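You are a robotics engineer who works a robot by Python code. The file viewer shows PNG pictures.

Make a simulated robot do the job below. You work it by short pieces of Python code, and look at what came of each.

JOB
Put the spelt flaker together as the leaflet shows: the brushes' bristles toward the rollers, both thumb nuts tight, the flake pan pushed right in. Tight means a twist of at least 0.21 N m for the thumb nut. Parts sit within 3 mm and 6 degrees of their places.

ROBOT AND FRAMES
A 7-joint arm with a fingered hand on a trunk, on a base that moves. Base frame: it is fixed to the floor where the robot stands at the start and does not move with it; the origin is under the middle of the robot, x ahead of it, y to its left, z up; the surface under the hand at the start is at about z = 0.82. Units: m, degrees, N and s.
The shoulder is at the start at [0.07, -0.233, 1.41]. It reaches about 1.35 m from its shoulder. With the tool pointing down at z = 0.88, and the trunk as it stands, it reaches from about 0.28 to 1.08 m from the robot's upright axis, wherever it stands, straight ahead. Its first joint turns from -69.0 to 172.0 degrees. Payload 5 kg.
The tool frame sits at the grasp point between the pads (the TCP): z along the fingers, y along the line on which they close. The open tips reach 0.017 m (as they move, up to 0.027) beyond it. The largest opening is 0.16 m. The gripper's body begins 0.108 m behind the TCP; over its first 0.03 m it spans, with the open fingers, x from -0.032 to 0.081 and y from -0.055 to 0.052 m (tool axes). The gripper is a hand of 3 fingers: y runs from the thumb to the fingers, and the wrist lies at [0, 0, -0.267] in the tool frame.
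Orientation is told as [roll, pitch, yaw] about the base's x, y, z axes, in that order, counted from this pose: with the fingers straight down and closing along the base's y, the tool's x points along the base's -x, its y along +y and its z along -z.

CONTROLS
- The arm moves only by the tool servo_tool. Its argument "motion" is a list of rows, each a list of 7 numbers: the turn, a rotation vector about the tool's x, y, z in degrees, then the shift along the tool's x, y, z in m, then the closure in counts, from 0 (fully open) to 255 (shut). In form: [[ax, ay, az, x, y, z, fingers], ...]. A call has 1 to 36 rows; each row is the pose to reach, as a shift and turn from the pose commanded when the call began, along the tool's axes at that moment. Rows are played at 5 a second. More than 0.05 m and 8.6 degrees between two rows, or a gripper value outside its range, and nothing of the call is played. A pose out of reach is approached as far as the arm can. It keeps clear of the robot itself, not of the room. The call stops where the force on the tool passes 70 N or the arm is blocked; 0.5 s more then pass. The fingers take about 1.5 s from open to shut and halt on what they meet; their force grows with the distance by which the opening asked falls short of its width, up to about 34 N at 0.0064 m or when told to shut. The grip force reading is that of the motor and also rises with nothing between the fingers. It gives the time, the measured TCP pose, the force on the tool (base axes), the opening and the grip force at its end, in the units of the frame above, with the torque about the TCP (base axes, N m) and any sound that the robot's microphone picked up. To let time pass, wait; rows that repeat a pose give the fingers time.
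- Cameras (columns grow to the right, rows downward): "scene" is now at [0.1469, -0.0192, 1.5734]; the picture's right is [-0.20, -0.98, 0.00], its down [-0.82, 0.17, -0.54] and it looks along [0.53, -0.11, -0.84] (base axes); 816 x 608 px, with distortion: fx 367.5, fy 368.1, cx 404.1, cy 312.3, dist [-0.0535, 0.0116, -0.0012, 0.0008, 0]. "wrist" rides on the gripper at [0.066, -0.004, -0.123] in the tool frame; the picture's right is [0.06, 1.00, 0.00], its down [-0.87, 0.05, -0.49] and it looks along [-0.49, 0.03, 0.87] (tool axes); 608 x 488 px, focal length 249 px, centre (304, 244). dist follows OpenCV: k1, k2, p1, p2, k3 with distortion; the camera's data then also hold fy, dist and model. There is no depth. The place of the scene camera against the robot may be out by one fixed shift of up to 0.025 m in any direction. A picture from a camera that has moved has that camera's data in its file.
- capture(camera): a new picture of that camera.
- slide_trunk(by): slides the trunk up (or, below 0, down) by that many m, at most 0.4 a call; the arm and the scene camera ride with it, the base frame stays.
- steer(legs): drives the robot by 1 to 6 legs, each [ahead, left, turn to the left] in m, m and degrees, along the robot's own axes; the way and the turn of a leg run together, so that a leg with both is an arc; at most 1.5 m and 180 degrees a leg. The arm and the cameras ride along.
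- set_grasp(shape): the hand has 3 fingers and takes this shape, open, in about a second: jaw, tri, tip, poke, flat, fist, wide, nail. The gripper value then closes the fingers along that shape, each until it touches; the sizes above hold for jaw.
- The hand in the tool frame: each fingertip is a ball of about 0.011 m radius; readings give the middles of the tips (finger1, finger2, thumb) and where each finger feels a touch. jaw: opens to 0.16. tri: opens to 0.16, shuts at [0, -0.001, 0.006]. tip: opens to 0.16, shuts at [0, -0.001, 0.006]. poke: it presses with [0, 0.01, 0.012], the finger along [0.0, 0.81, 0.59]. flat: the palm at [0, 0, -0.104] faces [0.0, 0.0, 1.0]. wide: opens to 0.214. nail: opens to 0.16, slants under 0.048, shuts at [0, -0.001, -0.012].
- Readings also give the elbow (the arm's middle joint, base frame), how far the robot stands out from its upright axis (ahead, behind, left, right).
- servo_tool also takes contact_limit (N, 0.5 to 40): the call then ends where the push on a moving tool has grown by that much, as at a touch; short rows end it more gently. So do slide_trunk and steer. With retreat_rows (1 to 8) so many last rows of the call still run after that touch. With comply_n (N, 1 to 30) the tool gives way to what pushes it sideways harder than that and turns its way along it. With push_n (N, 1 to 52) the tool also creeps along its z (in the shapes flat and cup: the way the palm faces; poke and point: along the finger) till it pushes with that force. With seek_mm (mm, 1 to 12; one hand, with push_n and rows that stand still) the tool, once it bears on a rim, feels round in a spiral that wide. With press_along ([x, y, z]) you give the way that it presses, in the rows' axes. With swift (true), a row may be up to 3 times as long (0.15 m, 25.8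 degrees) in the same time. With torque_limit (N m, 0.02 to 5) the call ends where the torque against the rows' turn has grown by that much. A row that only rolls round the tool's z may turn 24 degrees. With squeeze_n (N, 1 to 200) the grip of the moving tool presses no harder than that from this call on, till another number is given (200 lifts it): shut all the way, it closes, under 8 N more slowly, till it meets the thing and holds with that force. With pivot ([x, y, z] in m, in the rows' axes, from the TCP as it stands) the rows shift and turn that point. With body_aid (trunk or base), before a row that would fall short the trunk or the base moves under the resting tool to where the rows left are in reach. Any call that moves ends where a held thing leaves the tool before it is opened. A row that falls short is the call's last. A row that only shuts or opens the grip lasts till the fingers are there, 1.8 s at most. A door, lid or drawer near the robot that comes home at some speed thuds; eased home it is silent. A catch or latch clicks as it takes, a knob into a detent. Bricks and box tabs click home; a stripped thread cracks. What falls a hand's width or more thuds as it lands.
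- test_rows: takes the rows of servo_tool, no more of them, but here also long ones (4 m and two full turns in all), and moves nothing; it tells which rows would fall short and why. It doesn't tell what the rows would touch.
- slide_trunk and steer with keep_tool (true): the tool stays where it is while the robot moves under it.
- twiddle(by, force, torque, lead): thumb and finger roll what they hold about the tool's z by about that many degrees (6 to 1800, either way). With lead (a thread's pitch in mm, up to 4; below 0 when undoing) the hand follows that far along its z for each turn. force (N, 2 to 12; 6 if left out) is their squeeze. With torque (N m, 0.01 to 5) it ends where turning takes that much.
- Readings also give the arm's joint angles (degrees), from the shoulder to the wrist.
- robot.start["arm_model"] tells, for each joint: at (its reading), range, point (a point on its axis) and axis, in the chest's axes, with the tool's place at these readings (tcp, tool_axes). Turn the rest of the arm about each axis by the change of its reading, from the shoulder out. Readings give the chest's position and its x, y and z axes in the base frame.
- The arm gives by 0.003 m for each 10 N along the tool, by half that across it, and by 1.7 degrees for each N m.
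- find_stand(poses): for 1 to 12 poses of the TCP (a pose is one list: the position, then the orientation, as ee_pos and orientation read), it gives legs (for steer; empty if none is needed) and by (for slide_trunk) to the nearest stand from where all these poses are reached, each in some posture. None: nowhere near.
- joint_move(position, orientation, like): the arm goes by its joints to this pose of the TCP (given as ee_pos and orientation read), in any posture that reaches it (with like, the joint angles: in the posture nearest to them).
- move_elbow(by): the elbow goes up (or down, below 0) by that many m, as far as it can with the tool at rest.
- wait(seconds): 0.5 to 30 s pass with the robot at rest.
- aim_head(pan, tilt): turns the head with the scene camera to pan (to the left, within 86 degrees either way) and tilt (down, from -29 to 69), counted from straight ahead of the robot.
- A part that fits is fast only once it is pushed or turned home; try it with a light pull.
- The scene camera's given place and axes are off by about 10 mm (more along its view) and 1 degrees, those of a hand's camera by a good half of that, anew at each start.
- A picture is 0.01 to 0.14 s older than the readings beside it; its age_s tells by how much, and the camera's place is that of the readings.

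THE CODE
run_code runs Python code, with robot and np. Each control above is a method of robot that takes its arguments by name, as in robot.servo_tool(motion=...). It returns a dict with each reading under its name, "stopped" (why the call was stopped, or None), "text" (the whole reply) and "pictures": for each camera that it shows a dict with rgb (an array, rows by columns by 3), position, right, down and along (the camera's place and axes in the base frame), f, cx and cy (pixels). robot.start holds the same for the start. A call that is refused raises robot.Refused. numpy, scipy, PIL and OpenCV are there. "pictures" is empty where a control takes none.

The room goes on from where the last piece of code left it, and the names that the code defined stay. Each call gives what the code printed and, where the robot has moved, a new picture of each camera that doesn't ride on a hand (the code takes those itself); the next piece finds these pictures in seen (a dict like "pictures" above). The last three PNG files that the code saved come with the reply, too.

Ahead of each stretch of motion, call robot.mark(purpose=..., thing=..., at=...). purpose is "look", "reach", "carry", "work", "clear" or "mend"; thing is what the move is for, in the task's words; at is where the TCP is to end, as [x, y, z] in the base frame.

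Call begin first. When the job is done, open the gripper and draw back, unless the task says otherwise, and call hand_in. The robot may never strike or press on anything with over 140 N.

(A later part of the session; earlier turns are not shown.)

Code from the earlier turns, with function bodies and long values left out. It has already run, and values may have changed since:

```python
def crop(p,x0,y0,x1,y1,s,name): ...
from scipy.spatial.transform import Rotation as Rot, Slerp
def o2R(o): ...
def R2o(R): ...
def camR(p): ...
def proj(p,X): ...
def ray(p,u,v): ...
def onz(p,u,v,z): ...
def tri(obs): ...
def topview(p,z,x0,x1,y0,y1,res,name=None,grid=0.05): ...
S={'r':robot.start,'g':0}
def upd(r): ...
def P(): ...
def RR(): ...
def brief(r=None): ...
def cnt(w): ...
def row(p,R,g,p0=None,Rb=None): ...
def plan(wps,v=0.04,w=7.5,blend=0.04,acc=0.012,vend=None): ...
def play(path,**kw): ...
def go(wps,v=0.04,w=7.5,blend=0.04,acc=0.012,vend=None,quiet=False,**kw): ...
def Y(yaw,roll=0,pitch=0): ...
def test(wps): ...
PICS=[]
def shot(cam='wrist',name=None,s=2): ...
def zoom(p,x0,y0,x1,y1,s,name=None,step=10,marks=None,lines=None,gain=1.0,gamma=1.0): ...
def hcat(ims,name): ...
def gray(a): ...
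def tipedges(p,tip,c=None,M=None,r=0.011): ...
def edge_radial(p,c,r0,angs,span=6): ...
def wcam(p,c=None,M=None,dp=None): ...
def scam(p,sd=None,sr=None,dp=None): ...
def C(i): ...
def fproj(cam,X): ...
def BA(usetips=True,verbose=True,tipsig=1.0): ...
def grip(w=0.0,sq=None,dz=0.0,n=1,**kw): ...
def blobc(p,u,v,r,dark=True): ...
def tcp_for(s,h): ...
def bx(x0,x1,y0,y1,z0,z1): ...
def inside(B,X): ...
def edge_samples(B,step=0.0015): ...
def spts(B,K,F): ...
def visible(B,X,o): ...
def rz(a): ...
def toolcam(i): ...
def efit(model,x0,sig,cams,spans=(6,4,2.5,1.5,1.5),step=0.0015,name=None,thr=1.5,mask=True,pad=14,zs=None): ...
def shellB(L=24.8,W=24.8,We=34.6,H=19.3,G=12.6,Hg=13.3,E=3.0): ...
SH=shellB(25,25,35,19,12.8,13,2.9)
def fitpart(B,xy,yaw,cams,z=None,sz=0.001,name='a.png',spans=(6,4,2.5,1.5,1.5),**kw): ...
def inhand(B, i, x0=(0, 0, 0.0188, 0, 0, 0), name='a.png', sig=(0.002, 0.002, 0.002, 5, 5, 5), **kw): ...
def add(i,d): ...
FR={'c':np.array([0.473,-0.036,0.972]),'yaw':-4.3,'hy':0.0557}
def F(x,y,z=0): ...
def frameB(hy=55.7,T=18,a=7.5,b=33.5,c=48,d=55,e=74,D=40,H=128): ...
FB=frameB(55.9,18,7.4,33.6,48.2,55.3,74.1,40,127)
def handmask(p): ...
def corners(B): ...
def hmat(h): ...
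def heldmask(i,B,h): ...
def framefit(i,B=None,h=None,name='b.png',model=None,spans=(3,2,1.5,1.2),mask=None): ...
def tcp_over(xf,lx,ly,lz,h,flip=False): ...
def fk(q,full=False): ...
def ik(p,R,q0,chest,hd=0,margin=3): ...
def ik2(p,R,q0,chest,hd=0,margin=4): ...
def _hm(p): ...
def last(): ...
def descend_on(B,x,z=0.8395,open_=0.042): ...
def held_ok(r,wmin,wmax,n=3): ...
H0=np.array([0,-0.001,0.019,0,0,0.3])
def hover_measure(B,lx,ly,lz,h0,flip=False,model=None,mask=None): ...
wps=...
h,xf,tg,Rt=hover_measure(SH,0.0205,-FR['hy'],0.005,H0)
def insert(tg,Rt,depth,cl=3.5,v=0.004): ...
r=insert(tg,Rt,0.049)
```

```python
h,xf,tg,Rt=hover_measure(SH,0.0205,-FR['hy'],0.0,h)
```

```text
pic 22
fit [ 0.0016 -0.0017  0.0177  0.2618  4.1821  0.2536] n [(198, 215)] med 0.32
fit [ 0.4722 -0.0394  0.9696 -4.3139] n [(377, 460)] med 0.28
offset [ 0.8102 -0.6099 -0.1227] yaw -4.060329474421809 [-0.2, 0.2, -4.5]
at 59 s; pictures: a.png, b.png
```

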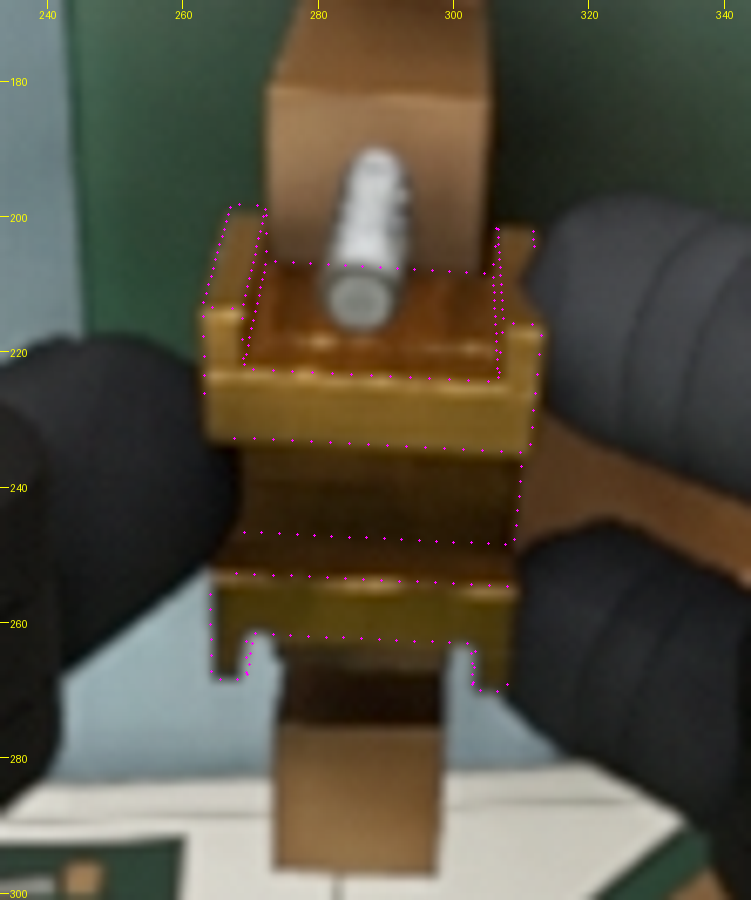

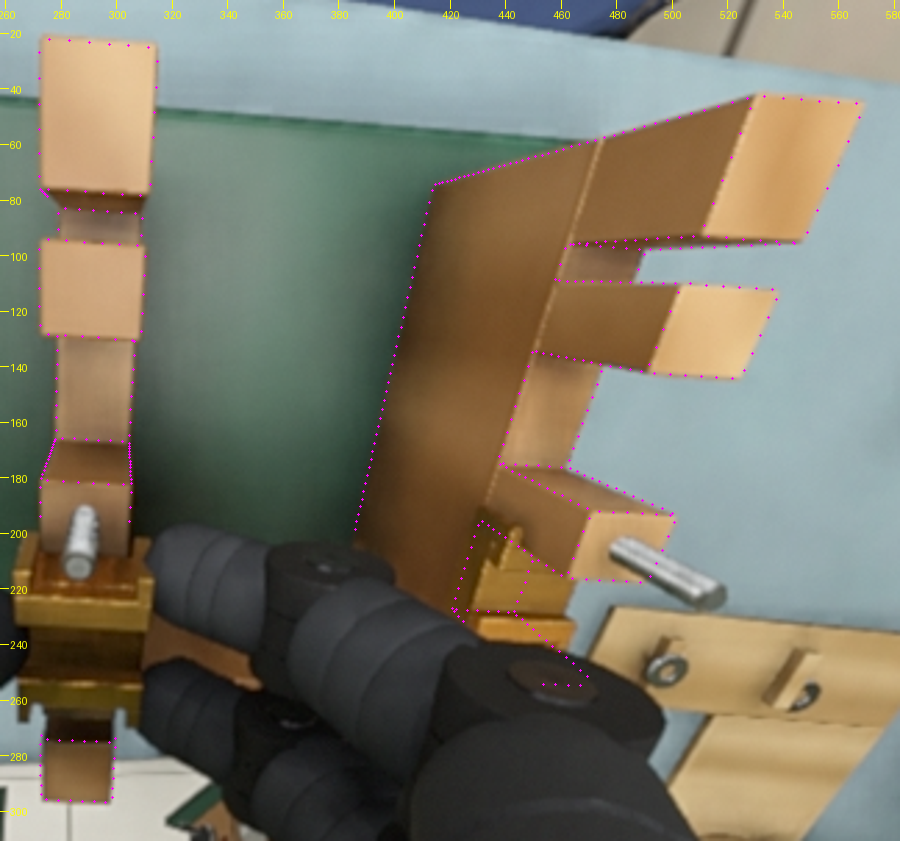

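```python
def framefit6(i,B=None,h=None,name='b.png',model=None,spans=(3,2,1.5,1.2),mask=None):
    c=C(i)
    if B is not None: c['mask']=heldmask(i,B,h)
    if mask is not None: c['mask']=mask|c.get('mask',False)
    M=FB if model is None else model
    return efit(lambda x:(M,x[:3],Rot.from_rotvec([x[4],x[5],0],degrees=True).as_matrix()@rz(x[3])),[*FR['c'],FR['yaw'],0,0],[.002,.002,.0008,0.5,0.2,0.2],[c],name=name,spans=spans,step=0.003)
def tcp_over(xf,lx,ly,lz,h,flip=False,level=1.0):
    Rf=rz(xf[3]) if len(xf)==4 else Rot.from_rotvec([xf[4],xf[5],0],degrees=True).as_matrix()@rz(xf[3])
    hv=np.array(h[3:6],float); hv[:2]=np.sign(hv[:2])*np.maximum(abs(hv[:2])-0.7,0)*level
    Rt=Y(xf[3]+(180 if flip is True else (flip or 0)))@Rot.from_rotvec(hv,degrees=True).as_matrix().T
    return xf[:3]+Rf@np.array([lx,ly,lz])-Rt@h[:3],Rt
def hover_measure(B,lx,ly,lz,h0,flip=False,model=None,mask=None,new=True):
    if new: shot('wrist')
    i=last()
    h=inhand(B,i,x0=h0,pad=30,name='a.png',spans=(4,2.5,1.5,1.5)); xf=framefit6(i,B,h,model=model,mask=mask)
    tg,Rt=tcp_over(xf,lx,ly,lz,h,flip); print('offset',(tg-P())*1000,'ori',R2o(Rt),S['r']['orientation']); return h,xf,tg,Rt
SH=shellB(25,25,34.8,19,12.8,13,2.7)
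for i in (15,21,22):
    hh=inhand(SH,i,x0=h if i==22 else H0,name=None,spans=(4,2.5,1.5,1.5)); xx=framefit6(i,SH,hh,name=None)
    Rf=Rot.from_rotvec([xx[4],xx[5],0],degrees=True).as_matrix()@rz(xx[3])
    print(i,'part origin in frame mm',Rf.T@(PICS[i]['tp']+PICS[i]['tR']@hh[:3]-xx[:3])*1000)
h,xf,tg,Rt=hover_measure(SH,0.0205,-FR['hy'],0.002,h,new=False)
```

```text
fit [-0.0003 -0.0011  0.0191  0.6529 -0.3864  0.4843] n [(194, 217)] med 0.29
fit [ 0.4723 -0.0378  0.9698 -4.3469 -0.0283 -0.2902] n [(467, 553)] med 0.24
15 part origin in frame mm [20.4332 55.8956  5.1979]
fit [ 0.0003 -0.0019  0.0191  1.3014 -0.1797  0.6106] n [(209, 219)] med 0.3
fit [ 0.4731 -0.0379  0.9705 -4.4759  0.0542 -0.4687] n [(363, 449)] med 0.24
21 part origin in frame mm [ 20.7489 -56.2026   3.4898]
fit [ 0.0018 -0.002   0.0173  1.2404  4.2099  0.5908] n [(197, 214)] med 0.36
fit [ 0.4722 -0.0394  0.9697 -4.3375  0.0039 -0.1955] n [(371, 460)] med 0.26
22 part origin in frame mm [ 19.3892 -55.6565   0.3885]
fit [ 0.0018 -0.002   0.0173  1.2404  4.2099  0.5908] n [(197, 214)] med 0.36
fit [ 0.4722 -0.0394  0.9697 -4.3375  0.0039 -0.1955] n [(371, 460)] med 0.26
offset [-0.0771 -0.4452  1.7235] ori [ 0.523  -3.5126 -3.7625] [-0.2, 0.2, -4.5]
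at 59 s; pictures: a.png, b.png
```

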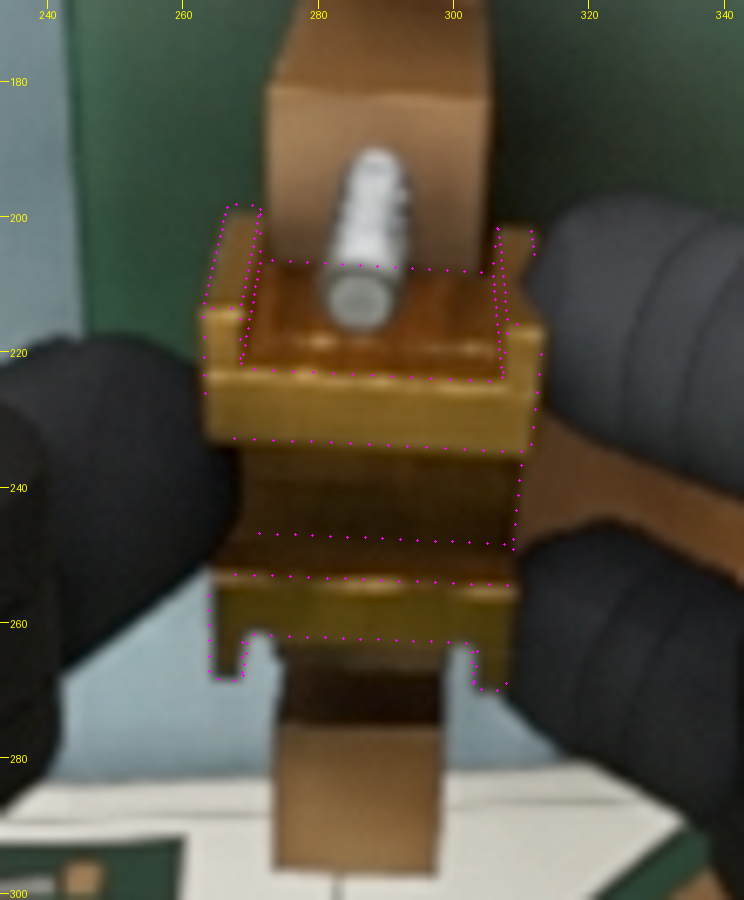

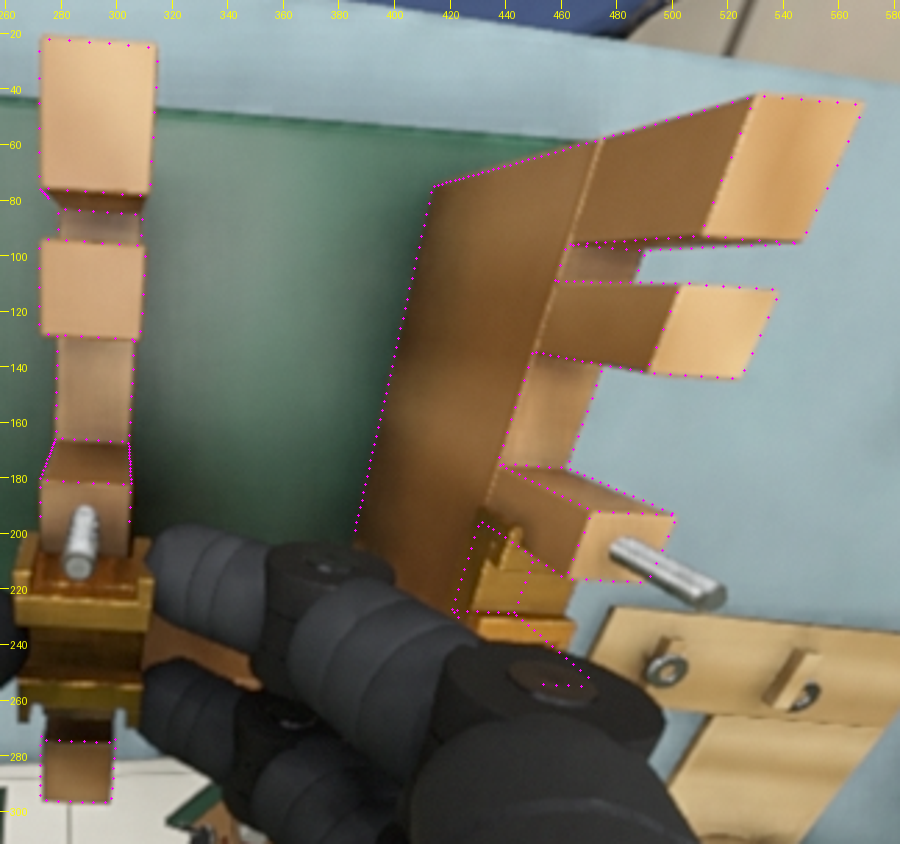

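```python
tg,Rt=tcp_over(xf,0.0209,-FR['hy'],0.002,h)
go([(tg,Rt,None)],v=0.002,w=1.5,acc=0.001)
h,xf,tg,Rt=hover_measure(SH,0.0209,-FR['hy'],0.002,h)
```

```text
{'time_s': 60.7, 'ee_pos': [0.4892, -0.0943, 0.9898], 'orientation': [0.9, -3.9, -4.1], 'ft_force': [0.7, -0.3, -0.2], 'moment': [0.01, 0.0, -0.01], 'opening': 0.021, 'grip_force': 9.9, 'stopped': None}
    fingertips: [[0.0154, 0.0195, 0.006], [-0.0151, 0.0197, 0.0071], [-0.0008, -0.0232, 0.0048]]
    touch: [[0.0148, 0.0123, 0.0061], [-0.0144, 0.0119, 0.0074], [0.0003, -0.0131, 0.0044]]
    joint angles: [92.7, 68.9, -122.3, 131.4, -63.7, -21.6, 61.3]
    joints allow a turn about the tool's z of: [110.0, -230.0]
pic 23
fit [ 0.0012 -0.002   0.0165  1.0173  1.8024  0.9379] n [(187, 219)] med 0.27
fit [ 0.4722 -0.0383  0.9702 -4.5259  0.1044 -0.3609] n [(386, 487)] med 0.24
offset [ 0.3595  0.5043 -1.1157] ori [ 0.3083 -1.105  -3.591 ] [0.9, -3.9, -4.1]
at 61 s; pictures: scene, a.png, b.png
```

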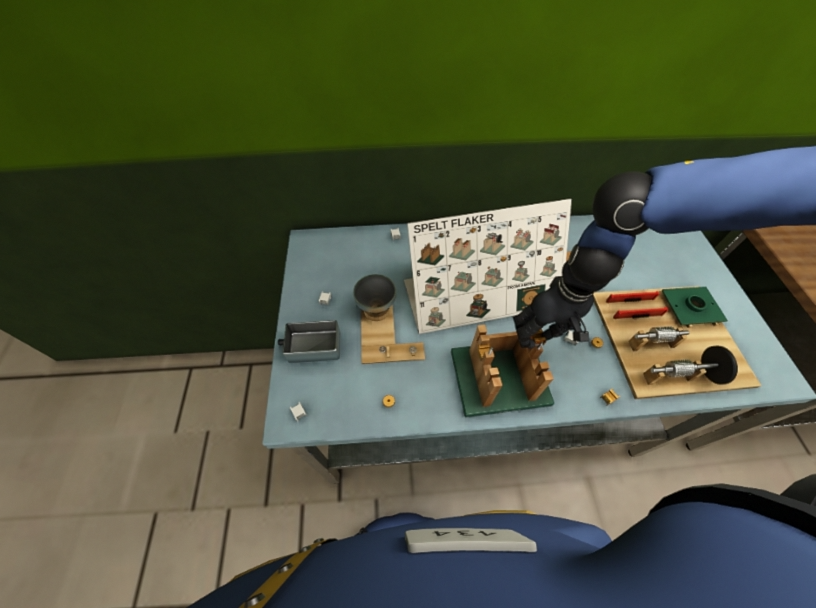

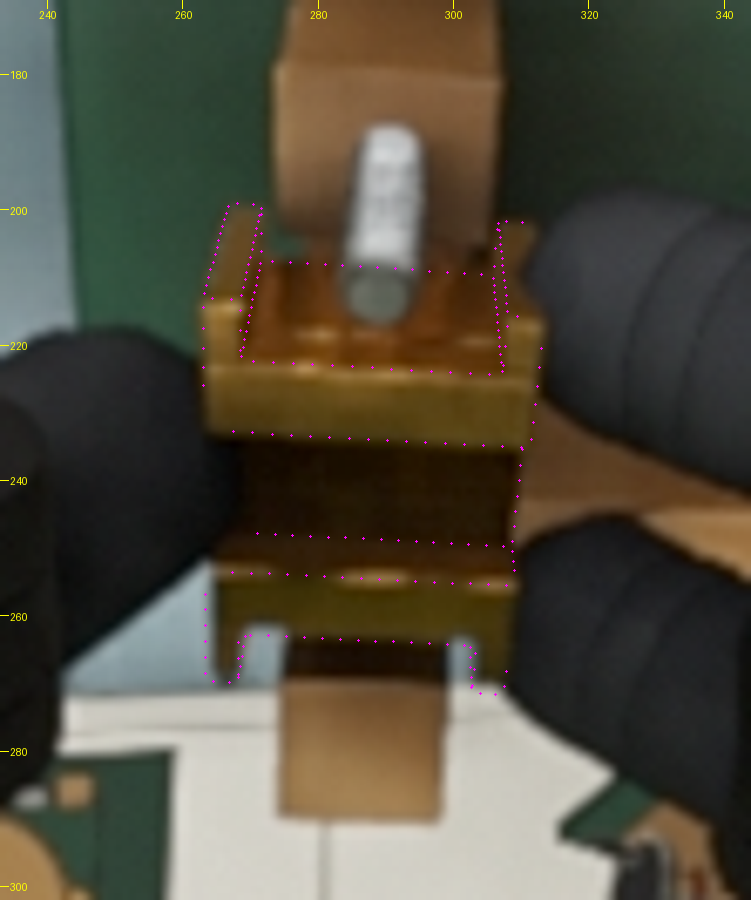

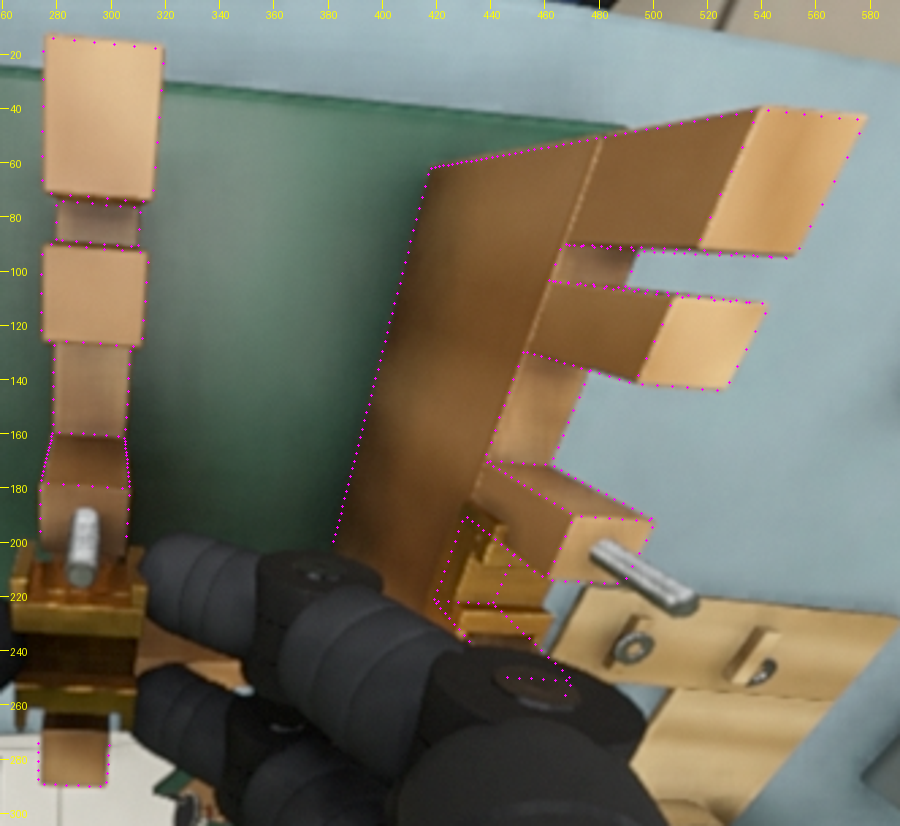

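```python
h=np.array([0.0016,-0.0019,0.0172,1.0,3.8,0.4])
Rf=Rot.from_rotvec([xf[4],xf[5],0],degrees=True).as_matrix()@rz(xf[3])
loc=Rf.T@(P()+RR()@h[:3]-xf[:3]); print(loc*1000)
d=Rf@np.array([0.0208-loc[0],-FR['hy']-loc[1],0]); d[2]=0; print(d*1000)
r=insert(P()+d,RR(),0.047,v=0.003)
```

```text
[ 20.9733 -56.1549   2.354 ]
[-0.1526  0.2678  0.    ]
{'time_s': 64.4, 'ee_pos': [0.489, -0.095, 0.9467], 'orientation': [0.9, -3.9, -4.1], 'ft_force': [-0.3, -0.8, 0.1], 'moment': [0.0, 0.03, 0.03], 'opening': 0.0214, 'grip_force': 10.1, 'stopped': "stopped in row 16: the force on the tool changed by as much as was asked; the commanded pose now lies on the row's line, as far along as the tool got"}
    fingertips: [[0.0154, 0.0195, 0.006], [-0.0151, 0.0197, 0.0071], [0.0004, -0.0231, 0.0039]]
    touch: [[0.0147, 0.012, 0.006], [-0.0146, 0.0123, 0.007], [0.0, -0.0125, 0.005]]
    joint angles: [88.0, 67.6, -122.5, 128.4, -59.5, -24.3, 58.5]
    joints allow a turn about the tool's z of: [110.0, -230.0]
    stopped in row 16: the force on the tool changed by as much as was asked; the commanded pose now lies on the row's line, as far along as the tool got
at 64 s; pictures: scene
```

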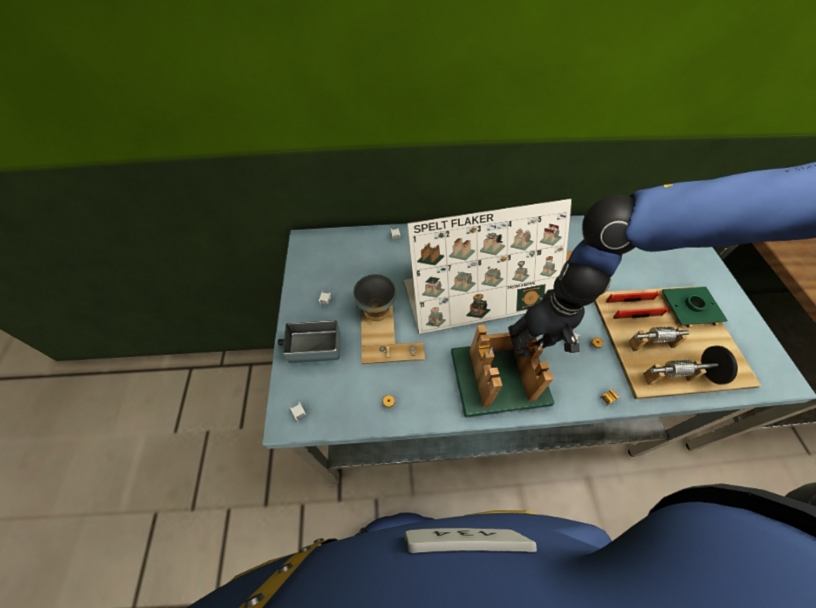

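```python
robot.mark(purpose="clear",thing="bearing shell",at=[0.489,-0.095,1.03])
grip(0.042)
pp=P()
wps=[(pp+[0,0,0.09],Y(-4.3),None),([0.42,-0.22,1.02],Y(-45),None),([0.368,-0.285,0.94],Y(-71.6),None),([0.368,-0.285,0.885],Y(-71.6),cnt(0.046))]
test([(w[0],w[1]) for w in wps]+[([0.368,-0.285,0.839],Y(-71.6))])
```

```text
{'time_s': 65.7, 'ee_pos': [0.489, -0.0948, 0.9467], 'orientation': [1.0, -3.9, -4.1], 'ft_force': [-0.5, -0.4, 0.5], 'moment': [-0.02, 0.02, -0.02], 'opening': 0.0412, 'grip_force': 0.2, 'stopped': None}
    mean force: [-0.18, -0.08, 0.22]
    fingertips: [[0.0148, 0.0314, 0.0065], [-0.015, 0.0303, 0.0059], [0.0, -0.033, 0.0044]]
    joint angles: [88.0, 67.6, -122.5, 128.4, -59.5, -24.3, 58.5]
    joints allow a turn about the tool's z of: [110.0, -230.0]
every row is in reach
fingertips at the last pose, as now bent (base frame): [[0.393, -0.261, 0.836], [0.402, -0.29, 0.836], [0.337, -0.296, 0.838]]
at 66 s; pictures: scene
```

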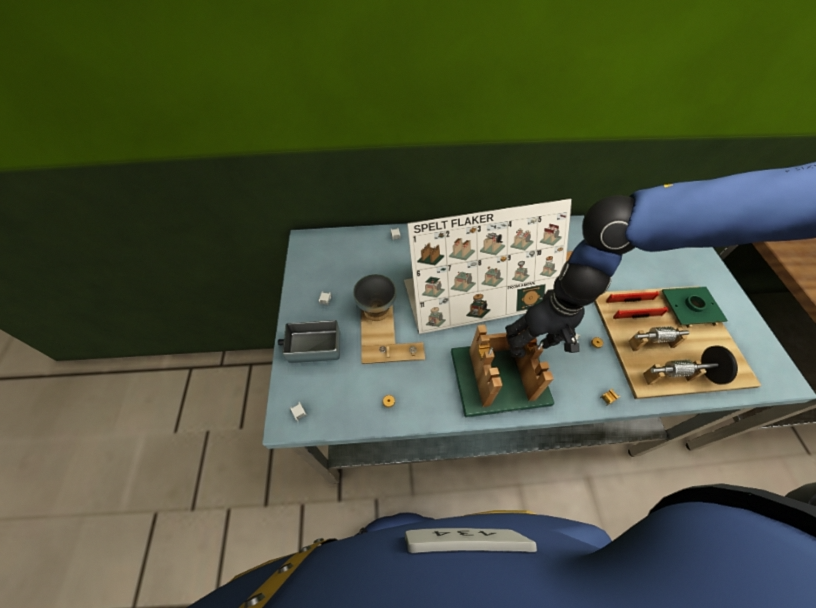

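```python
robot.mark(purpose="reach",thing="bearing shell",at=[0.368,-0.285,0.84])
wps[0]=(pp+[0,0,0.095],Y(-4.3),None)
go(wps,v=0.042,w=8,acc=0.01,vend=0.008,blend=0.05)
shot('wrist','b.png')
x=fitpart(SH,[0.368,-0.285],-71.6,[C(last())],sz=0,spans=(8,5,3,1.5,1.5))
print(RR().T@(x[:3]-P()))
```

```text
{'time_s': 69.9, 'ee_pos': [0.3674, -0.2843, 0.8885], 'orientation': [-0.2, -0.1, -71.5], 'ft_force': [1.0, 0.5, -0.1], 'moment': [-0.01, -0.03, 0.0], 'opening': 0.0454, 'grip_force': 0.1, 'stopped': None}
    fingertips: [[0.0151, 0.0334, 0.0061], [-0.0145, 0.0333, 0.0064], [0.0003, -0.0338, 0.0048]]
    joint angles: [82.5, 89.4, -125.3, 121.2, -52.0, -21.1, 96.1]
    joints allow a turn about the tool's z of: [70.0, -260.0]
pic 24
fit [  0.3638  -0.2868   0.8205 -72.4655] n [(255, 262)] med 0.22
[-0.0011 -0.004   0.068 ]
at 70 s; pictures: scene, b.png, a.png
```

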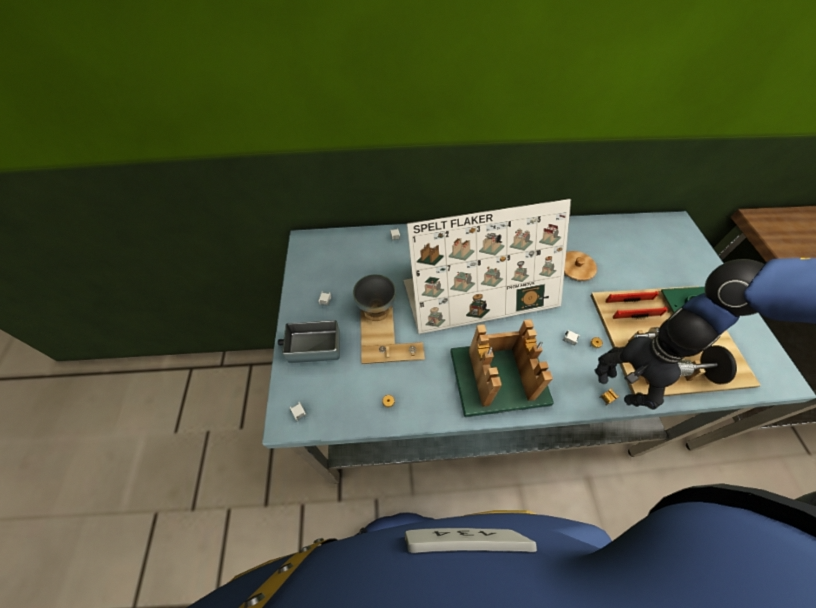

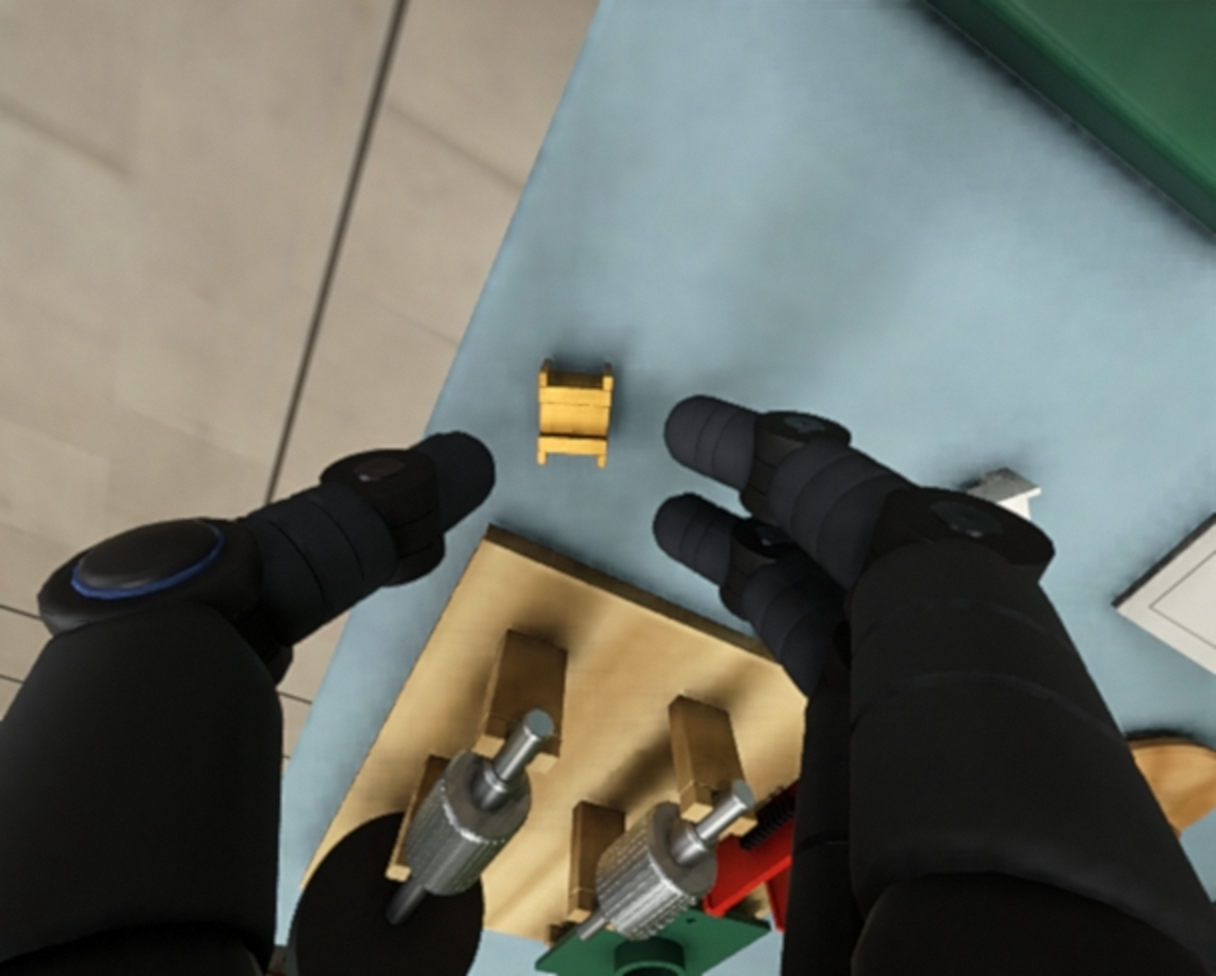

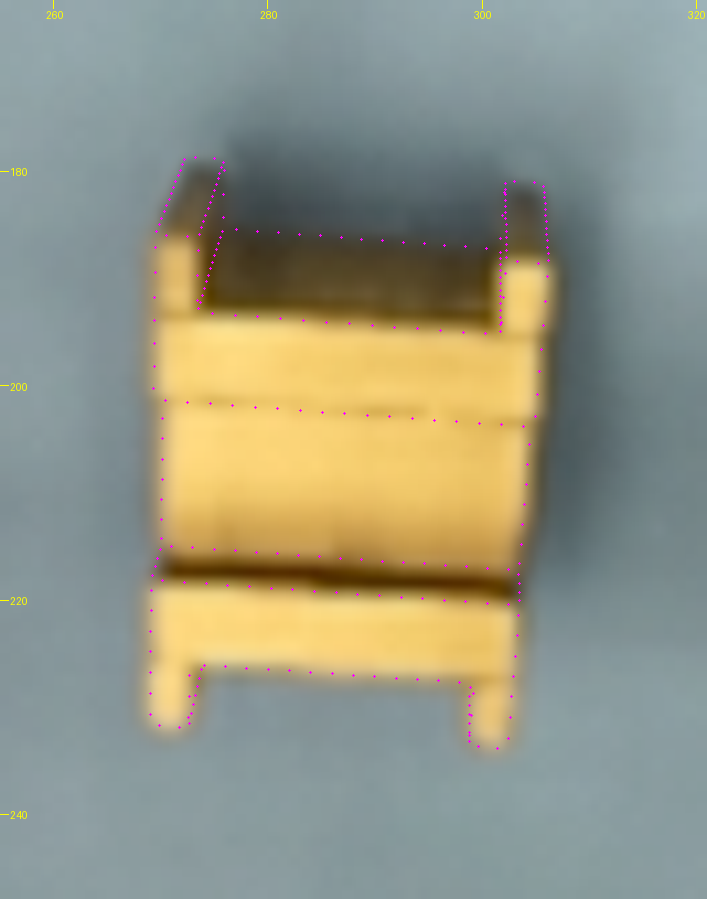

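```python
def pick(B,x,z=0.8395,sq=10,w=(0.019,0.025),open_=0.042):
    x2,e,dy=descend_on(B,x,z,open_)
    if abs(e[0])>0.0011 or abs(e[1]+0.0008)>0.003 or abs(dy)>2.5 or abs(P()[2]-z)>0.0015:
        Rg=Y(x2[3]); t=x2[:3]+Rg@np.array([0,0.0008,0]); go([([t[0],t[1],z],Rg,None)],v=0.003,acc=0.002,quiet=True); shot('wrist')
        x2=fitpart(B,x2[:2],x2[3],[C(last())],sz=0,spans=(3,1.5,1.5)); e=RR().T@(x2[:3]-P()); print('corrected',e)
        if abs(e[0])>0.0016: return False
    r=grip(0,sq,n=2); return held_ok(r,*w)
ok=pick(SH,x)
if ok:
    tg,Rt=tcp_over(np.r_[FR['c']-[0.001,0.001,0.0008],FR['yaw']],-0.0202,-FR['hy'],0.006,H0)
    robot.mark(purpose="carry",thing="bearing shell",at=[float(tg[0]),float(tg[1]),0.949])
    pp=P()
    wps=[(pp+[0.005,0,0.08],None,None),([0.41,-0.22,1.02],Y(-40),None),([tg[0],tg[1]-0.01,1.04],Rt,None),([tg[0],tg[1],1.02],Rt,None),(tg,Rt,None)]
    test([(w[0],w[1] if w[1] is not None else RR()) for w in wps])
```

```text
pic 25
fit [  0.3641  -0.2862   0.8205 -72.4057] n [(236, 258)] med 0.26
in tool [ 0.0011 -0.0019  0.0193] dyaw -0.0 [0.3662, -0.2866, 0.8398] [-0.6, -0.2, 0.8]
{'time_s': 73.0, 'ee_pos': [0.366, -0.2865, 0.8398], 'orientation': [0.0, -0.2, -72.4], 'ft_force': [-0.5, 0.0, 0.0], 'moment': [-0.04, -0.03, 0.02], 'opening': 0.0216, 'grip_force': 10.6, 'stopped': None}
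    mean force: [0.12, -0.06, 0.1]
    fingertips: [[0.0149, 0.0214, 0.0056], [-0.0153, 0.0223, 0.0063], [0.0, -0.0212, 0.0058]]
    touch: [[0.0158, 0.0141, 0.0061], [-0.015, 0.0135, 0.006], [0.0006, -0.0113, 0.0062]]
    joint angles: [77.7, 85.8, -127.2, 117.3, -44.1, -21.8, 94.9]
    joints allow a turn about the tool's z of: [70.0, -260.0]
every row is in reach
fingertips at the last pose, as now bent (base frame): [[0.435, -0.069, 0.989], [0.465, -0.071, 0.989], [0.447, -0.113, 0.99]]
at 73 s; pictures: scene, a.png
```

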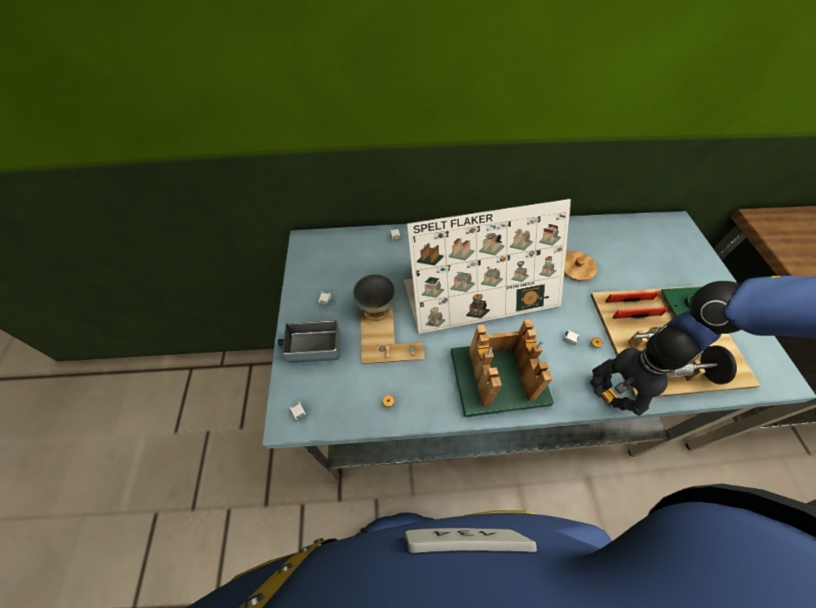

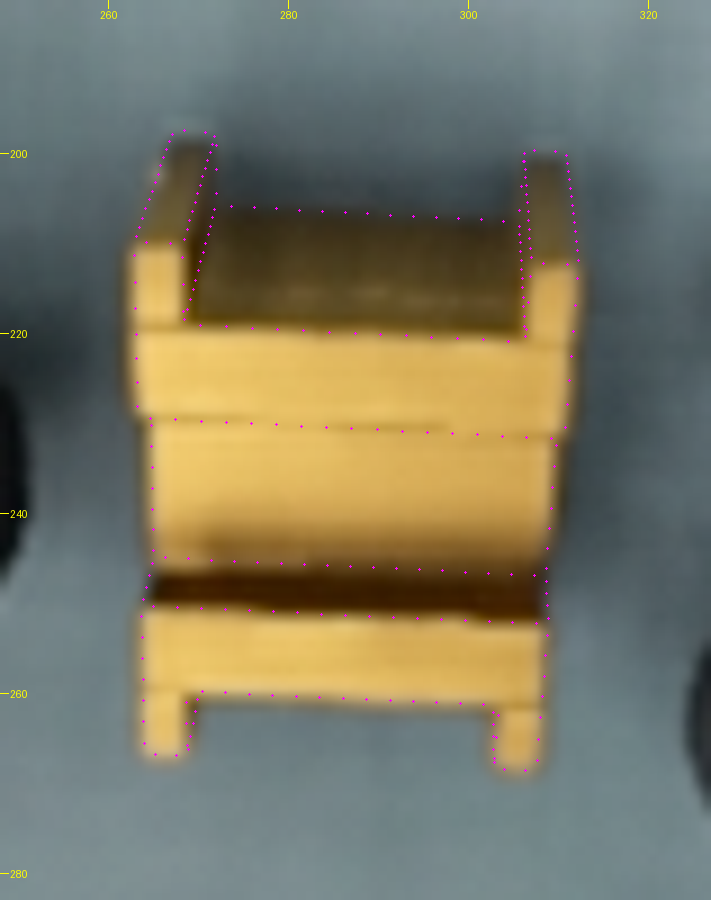

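```python
go(wps,v=0.04,w=7.5,acc=0.007,vend=0.004,blend=0.04)
h,xf,tg,Rt=hover_measure(SH,-0.0202,-FR['hy'],0.004,H0)
```

```text
{'time_s': 77.3, 'ee_pos': [0.4478, -0.0927, 0.9947], 'orientation': [0.2, 0.2, -4.2], 'ft_force': [-0.5, -0.1, -1.1], 'moment': [-0.01, -0.01, -0.01], 'opening': 0.0211, 'grip_force': 10.4, 'stopped': None}
    fingertips: [[0.0149, 0.0214, 0.0056], [-0.0153, 0.0223, 0.0063], [0.0, -0.0212, 0.0058]]
    touch: [[0.0152, 0.0143, 0.0067], [-0.0147, 0.0146, 0.0059], [0.0001, -0.0122, 0.0066]]
    joint angles: [82.9, 71.0, -110.7, 133.8, -71.2, -20.4, 63.9]
    joints allow a turn about the tool's z of: [110.0, -230.0]
pic 26
fit [ 0.0009 -0.0002  0.0194  0.7454 -0.6346  0.1033] n [(211, 220)] med 0.31
fit [ 0.4716 -0.0386  0.9704 -4.2959  0.0485 -0.0957] n [(336, 390)] med 0.26
offset [ 0.3508  0.0445 -0.9526] ori [ 0.0454 -0.     -4.1926] [0.2, 0.2, -4.2]
at 77 s; pictures: scene, a.png, b.png
```

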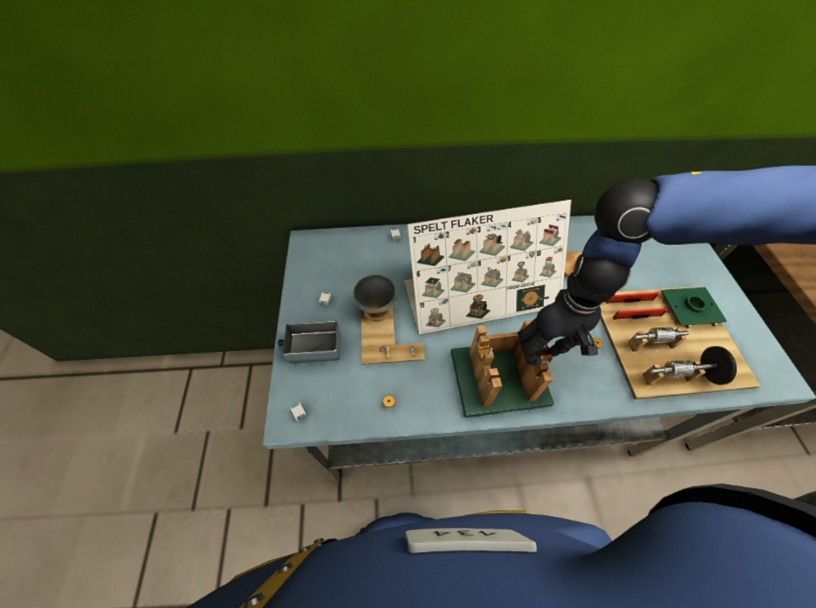

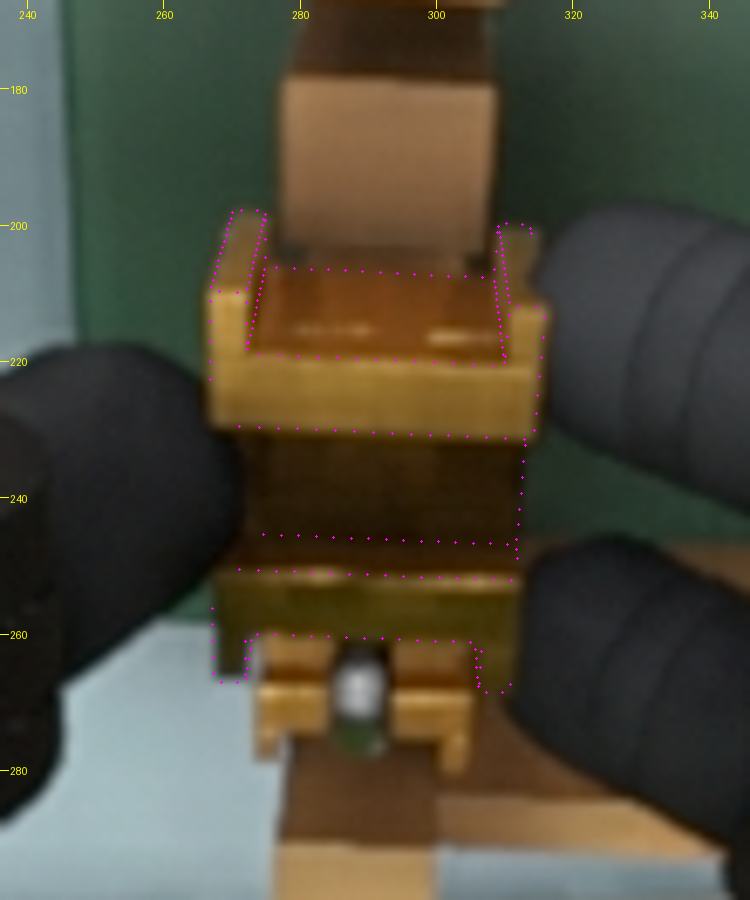

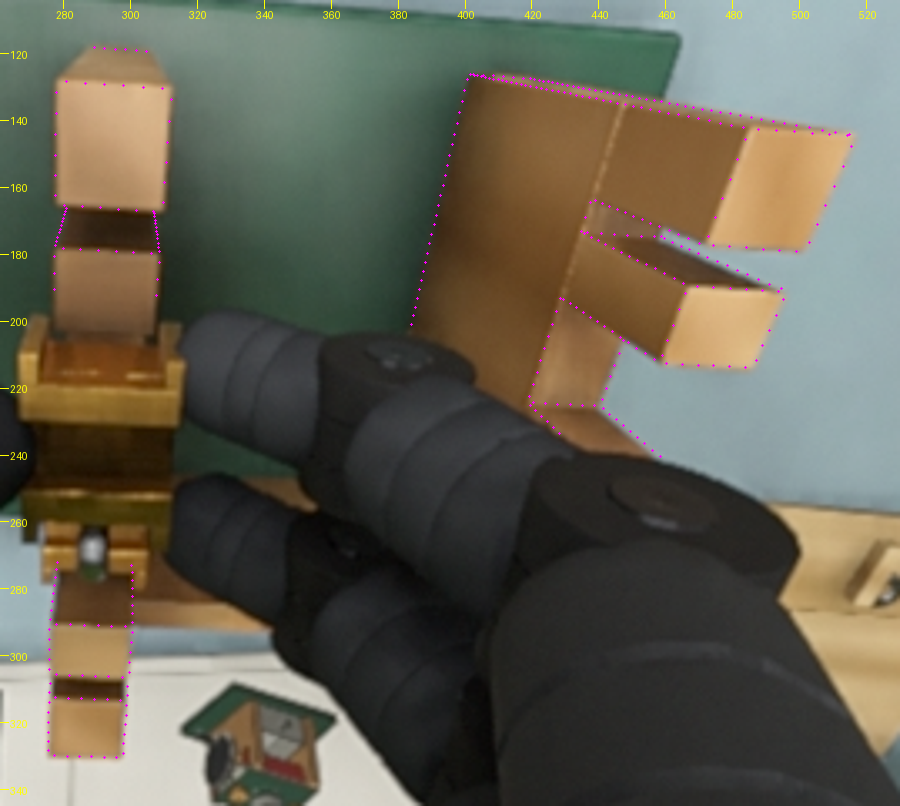

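```python
r=insert(tg,RR(),0.048,v=0.0035)
```

```text
{'time_s': 81.1, 'ee_pos': [0.4496, -0.0911, 0.9501], 'orientation': [0.2, 0.2, -4.2], 'ft_force': [-0.2, -1.1, -1.0], 'moment': [-0.02, 0.01, -0.03], 'opening': 0.0209, 'grip_force': 9.8, 'stopped': "stopped in row 16: the force on the tool changed by as much as was asked; the commanded pose now lies on the row's line, as far along as the tool got"}
    fingertips: [[0.0149, 0.0214, 0.0056], [-0.0153, 0.0223, 0.0063], [0.0, -0.0212, 0.0058]]
    touch: [[0.0146, 0.0142, 0.0066], [-0.0149, 0.0134, 0.0064], [0.0002, -0.0127, 0.0056]]
    joint angles: [81.0, 69.4, -114.0, 130.8, -66.3, -23.2, 61.2]
    joints allow a turn about the tool's z of: [110.0, -230.0]
    stopped in row 16: the force on the tool changed by as much as was asked; the commanded pose now lies on the row's line, as far along as the tool got
at 81 s; pictures: scene
```

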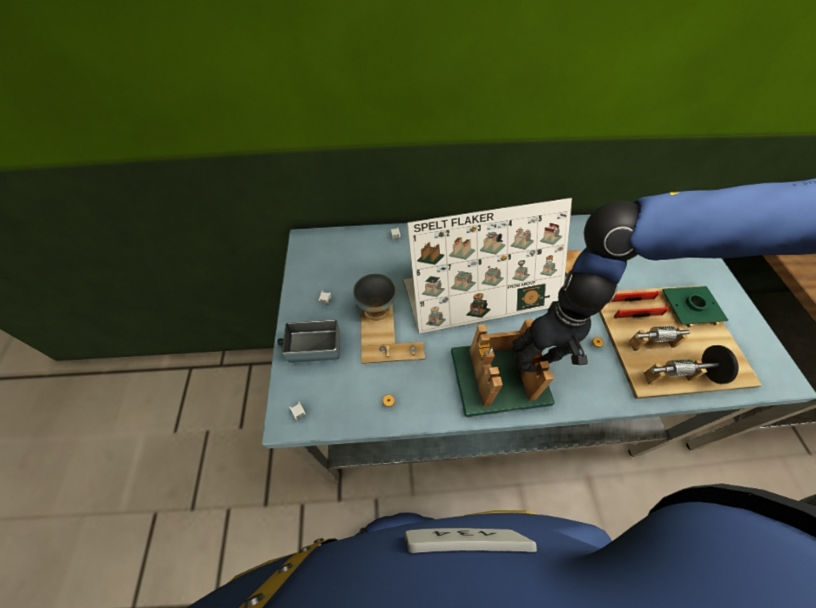

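```python
robot.mark(purpose="clear",thing="bearing shell",at=[0.45,-0.091,1.04])
grip(0.042)
hcat([zoom(PICS[2],210,370,250,410,14,gamma=0.7),topview(C(2),0.835,0.88,0.99,-0.06,0.05,0.0002,grid=0.02)],'a.png')
pp=P()
test([(pp+[0,0,0.095],RR()),([0.62,-0.05,1.16],Y(-4)),([0.93,0,1.16],Y(0)),([0.931,0,0.84],Y(0))])
test([(pp+[0,0,0.095],RR()),([0.62,-0.05,1.16],Y(20)),([0.93,0,1.16],Y(60)),([0.931,0,0.84],Y(60))])
```

```text
{'time_s': 82.2, 'ee_pos': [0.4481, -0.0938, 0.9496], 'orientation': [0.2, 0.2, -4.2], 'ft_force': [1.0, 0.7, 0.4], 'moment': [-0.01, 0.03, -0.01], 'opening': 0.0408, 'grip_force': 0.0, 'stopped': None}
    mean force: [0.14, -0.04, 0.14]
    fingertips: [[0.0151, 0.0311, 0.0055], [-0.0151, 0.0303, 0.0062], [0.0007, -0.033, 0.0051]]
    joint angles: [80.9, 69.6, -114.1, 130.8, -66.2, -23.3, 61.1]
    joints allow a turn about the tool's z of: [110.0, -230.0]
every row is in reach
fingertips at the last pose, as now bent (base frame): [[0.916, 0.033, 0.834], [0.946, 0.033, 0.834], [0.932, -0.031, 0.835]]
every row is in reach
fingertips at the last pose, as now bent (base frame): [[0.897, 0.004, 0.834], [0.912, 0.03, 0.834], [0.96, -0.015, 0.835]]
at 82 s; pictures: scene, a.png
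```

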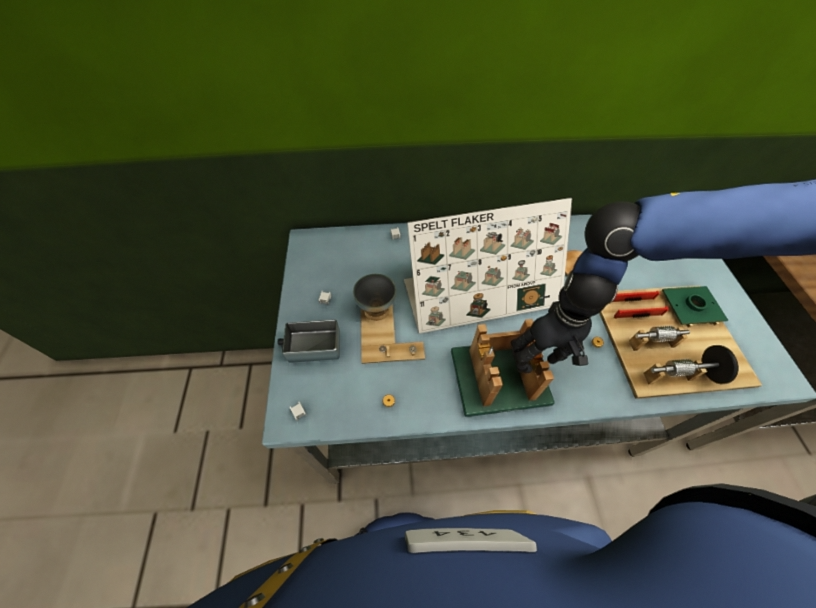

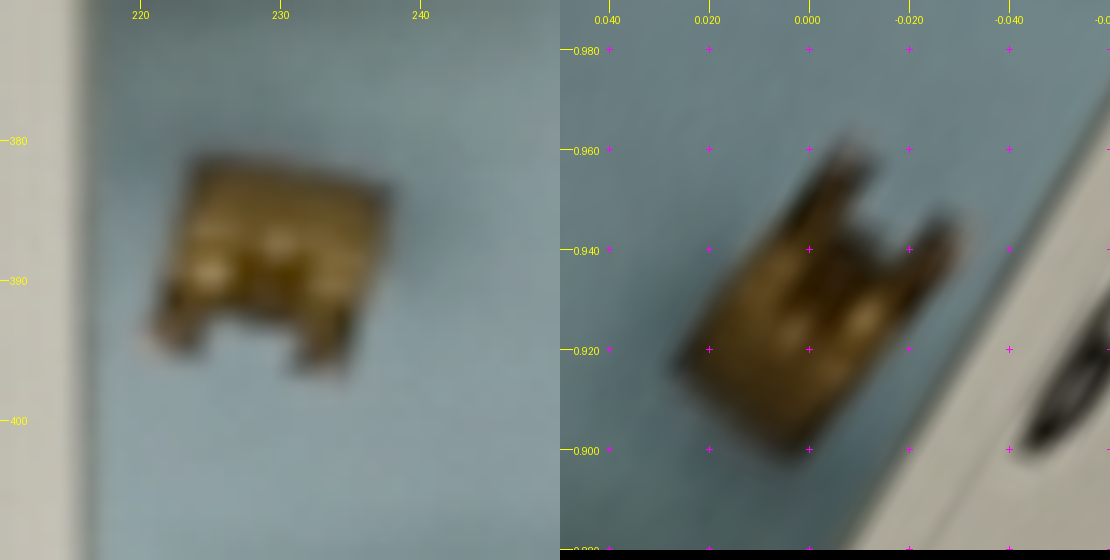

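```python
robot.mark(purpose="reach",thing="bearing shell",at=[0.931,-0.003,0.84])
pp=P()
wps=[(pp+[0,0,0.10],RR(),None),([0.66,-0.05,1.165],Y(15),None),([0.935,-0.003,1.165],Y(45),None),([0.933,-0.003,1.0],Y(50),None),([0.931,-0.003,0.895],Y(50),cnt(0.046))]
go(wps,v=0.045,w=8,acc=0.01,vend=0.008,blend=0.07)
shot('wrist','b.png')
x=fitpart(SH,[0.931,-0.003],50,[C(last())],sz=0,spans=(10,6,3,1.5,1.5))
print(RR().T@(x[:3]-P()))
```

```text
{'time_s': 87.5, 'ee_pos': [0.9309, -0.0005, 0.8954], 'orientation': [-0.1, 0.2, 49.9], 'ft_force': [-0.1, -0.1, 0.4], 'moment': [0.0, 0.01, -0.03], 'opening': 0.0444, 'grip_force': 0.1, 'stopped': None}
    fingertips: [[0.0151, 0.0333, 0.0057], [-0.0149, 0.0325, 0.0065], [0.0001, -0.0346, 0.0049]]
    joint angles: [87.4, 25.3, -124.9, 62.9, -56.2, 12.8, -7.6]
    joints allow a turn about the tool's z of: [200.0, -170.0]
pic 27
fit [ 0.9299 -0.0019  0.8205 51.2588] n [(256, 266)] med 0.31
[0.0014 0.     0.0749]
at 87 s; pictures: scene, b.png, a.png
```

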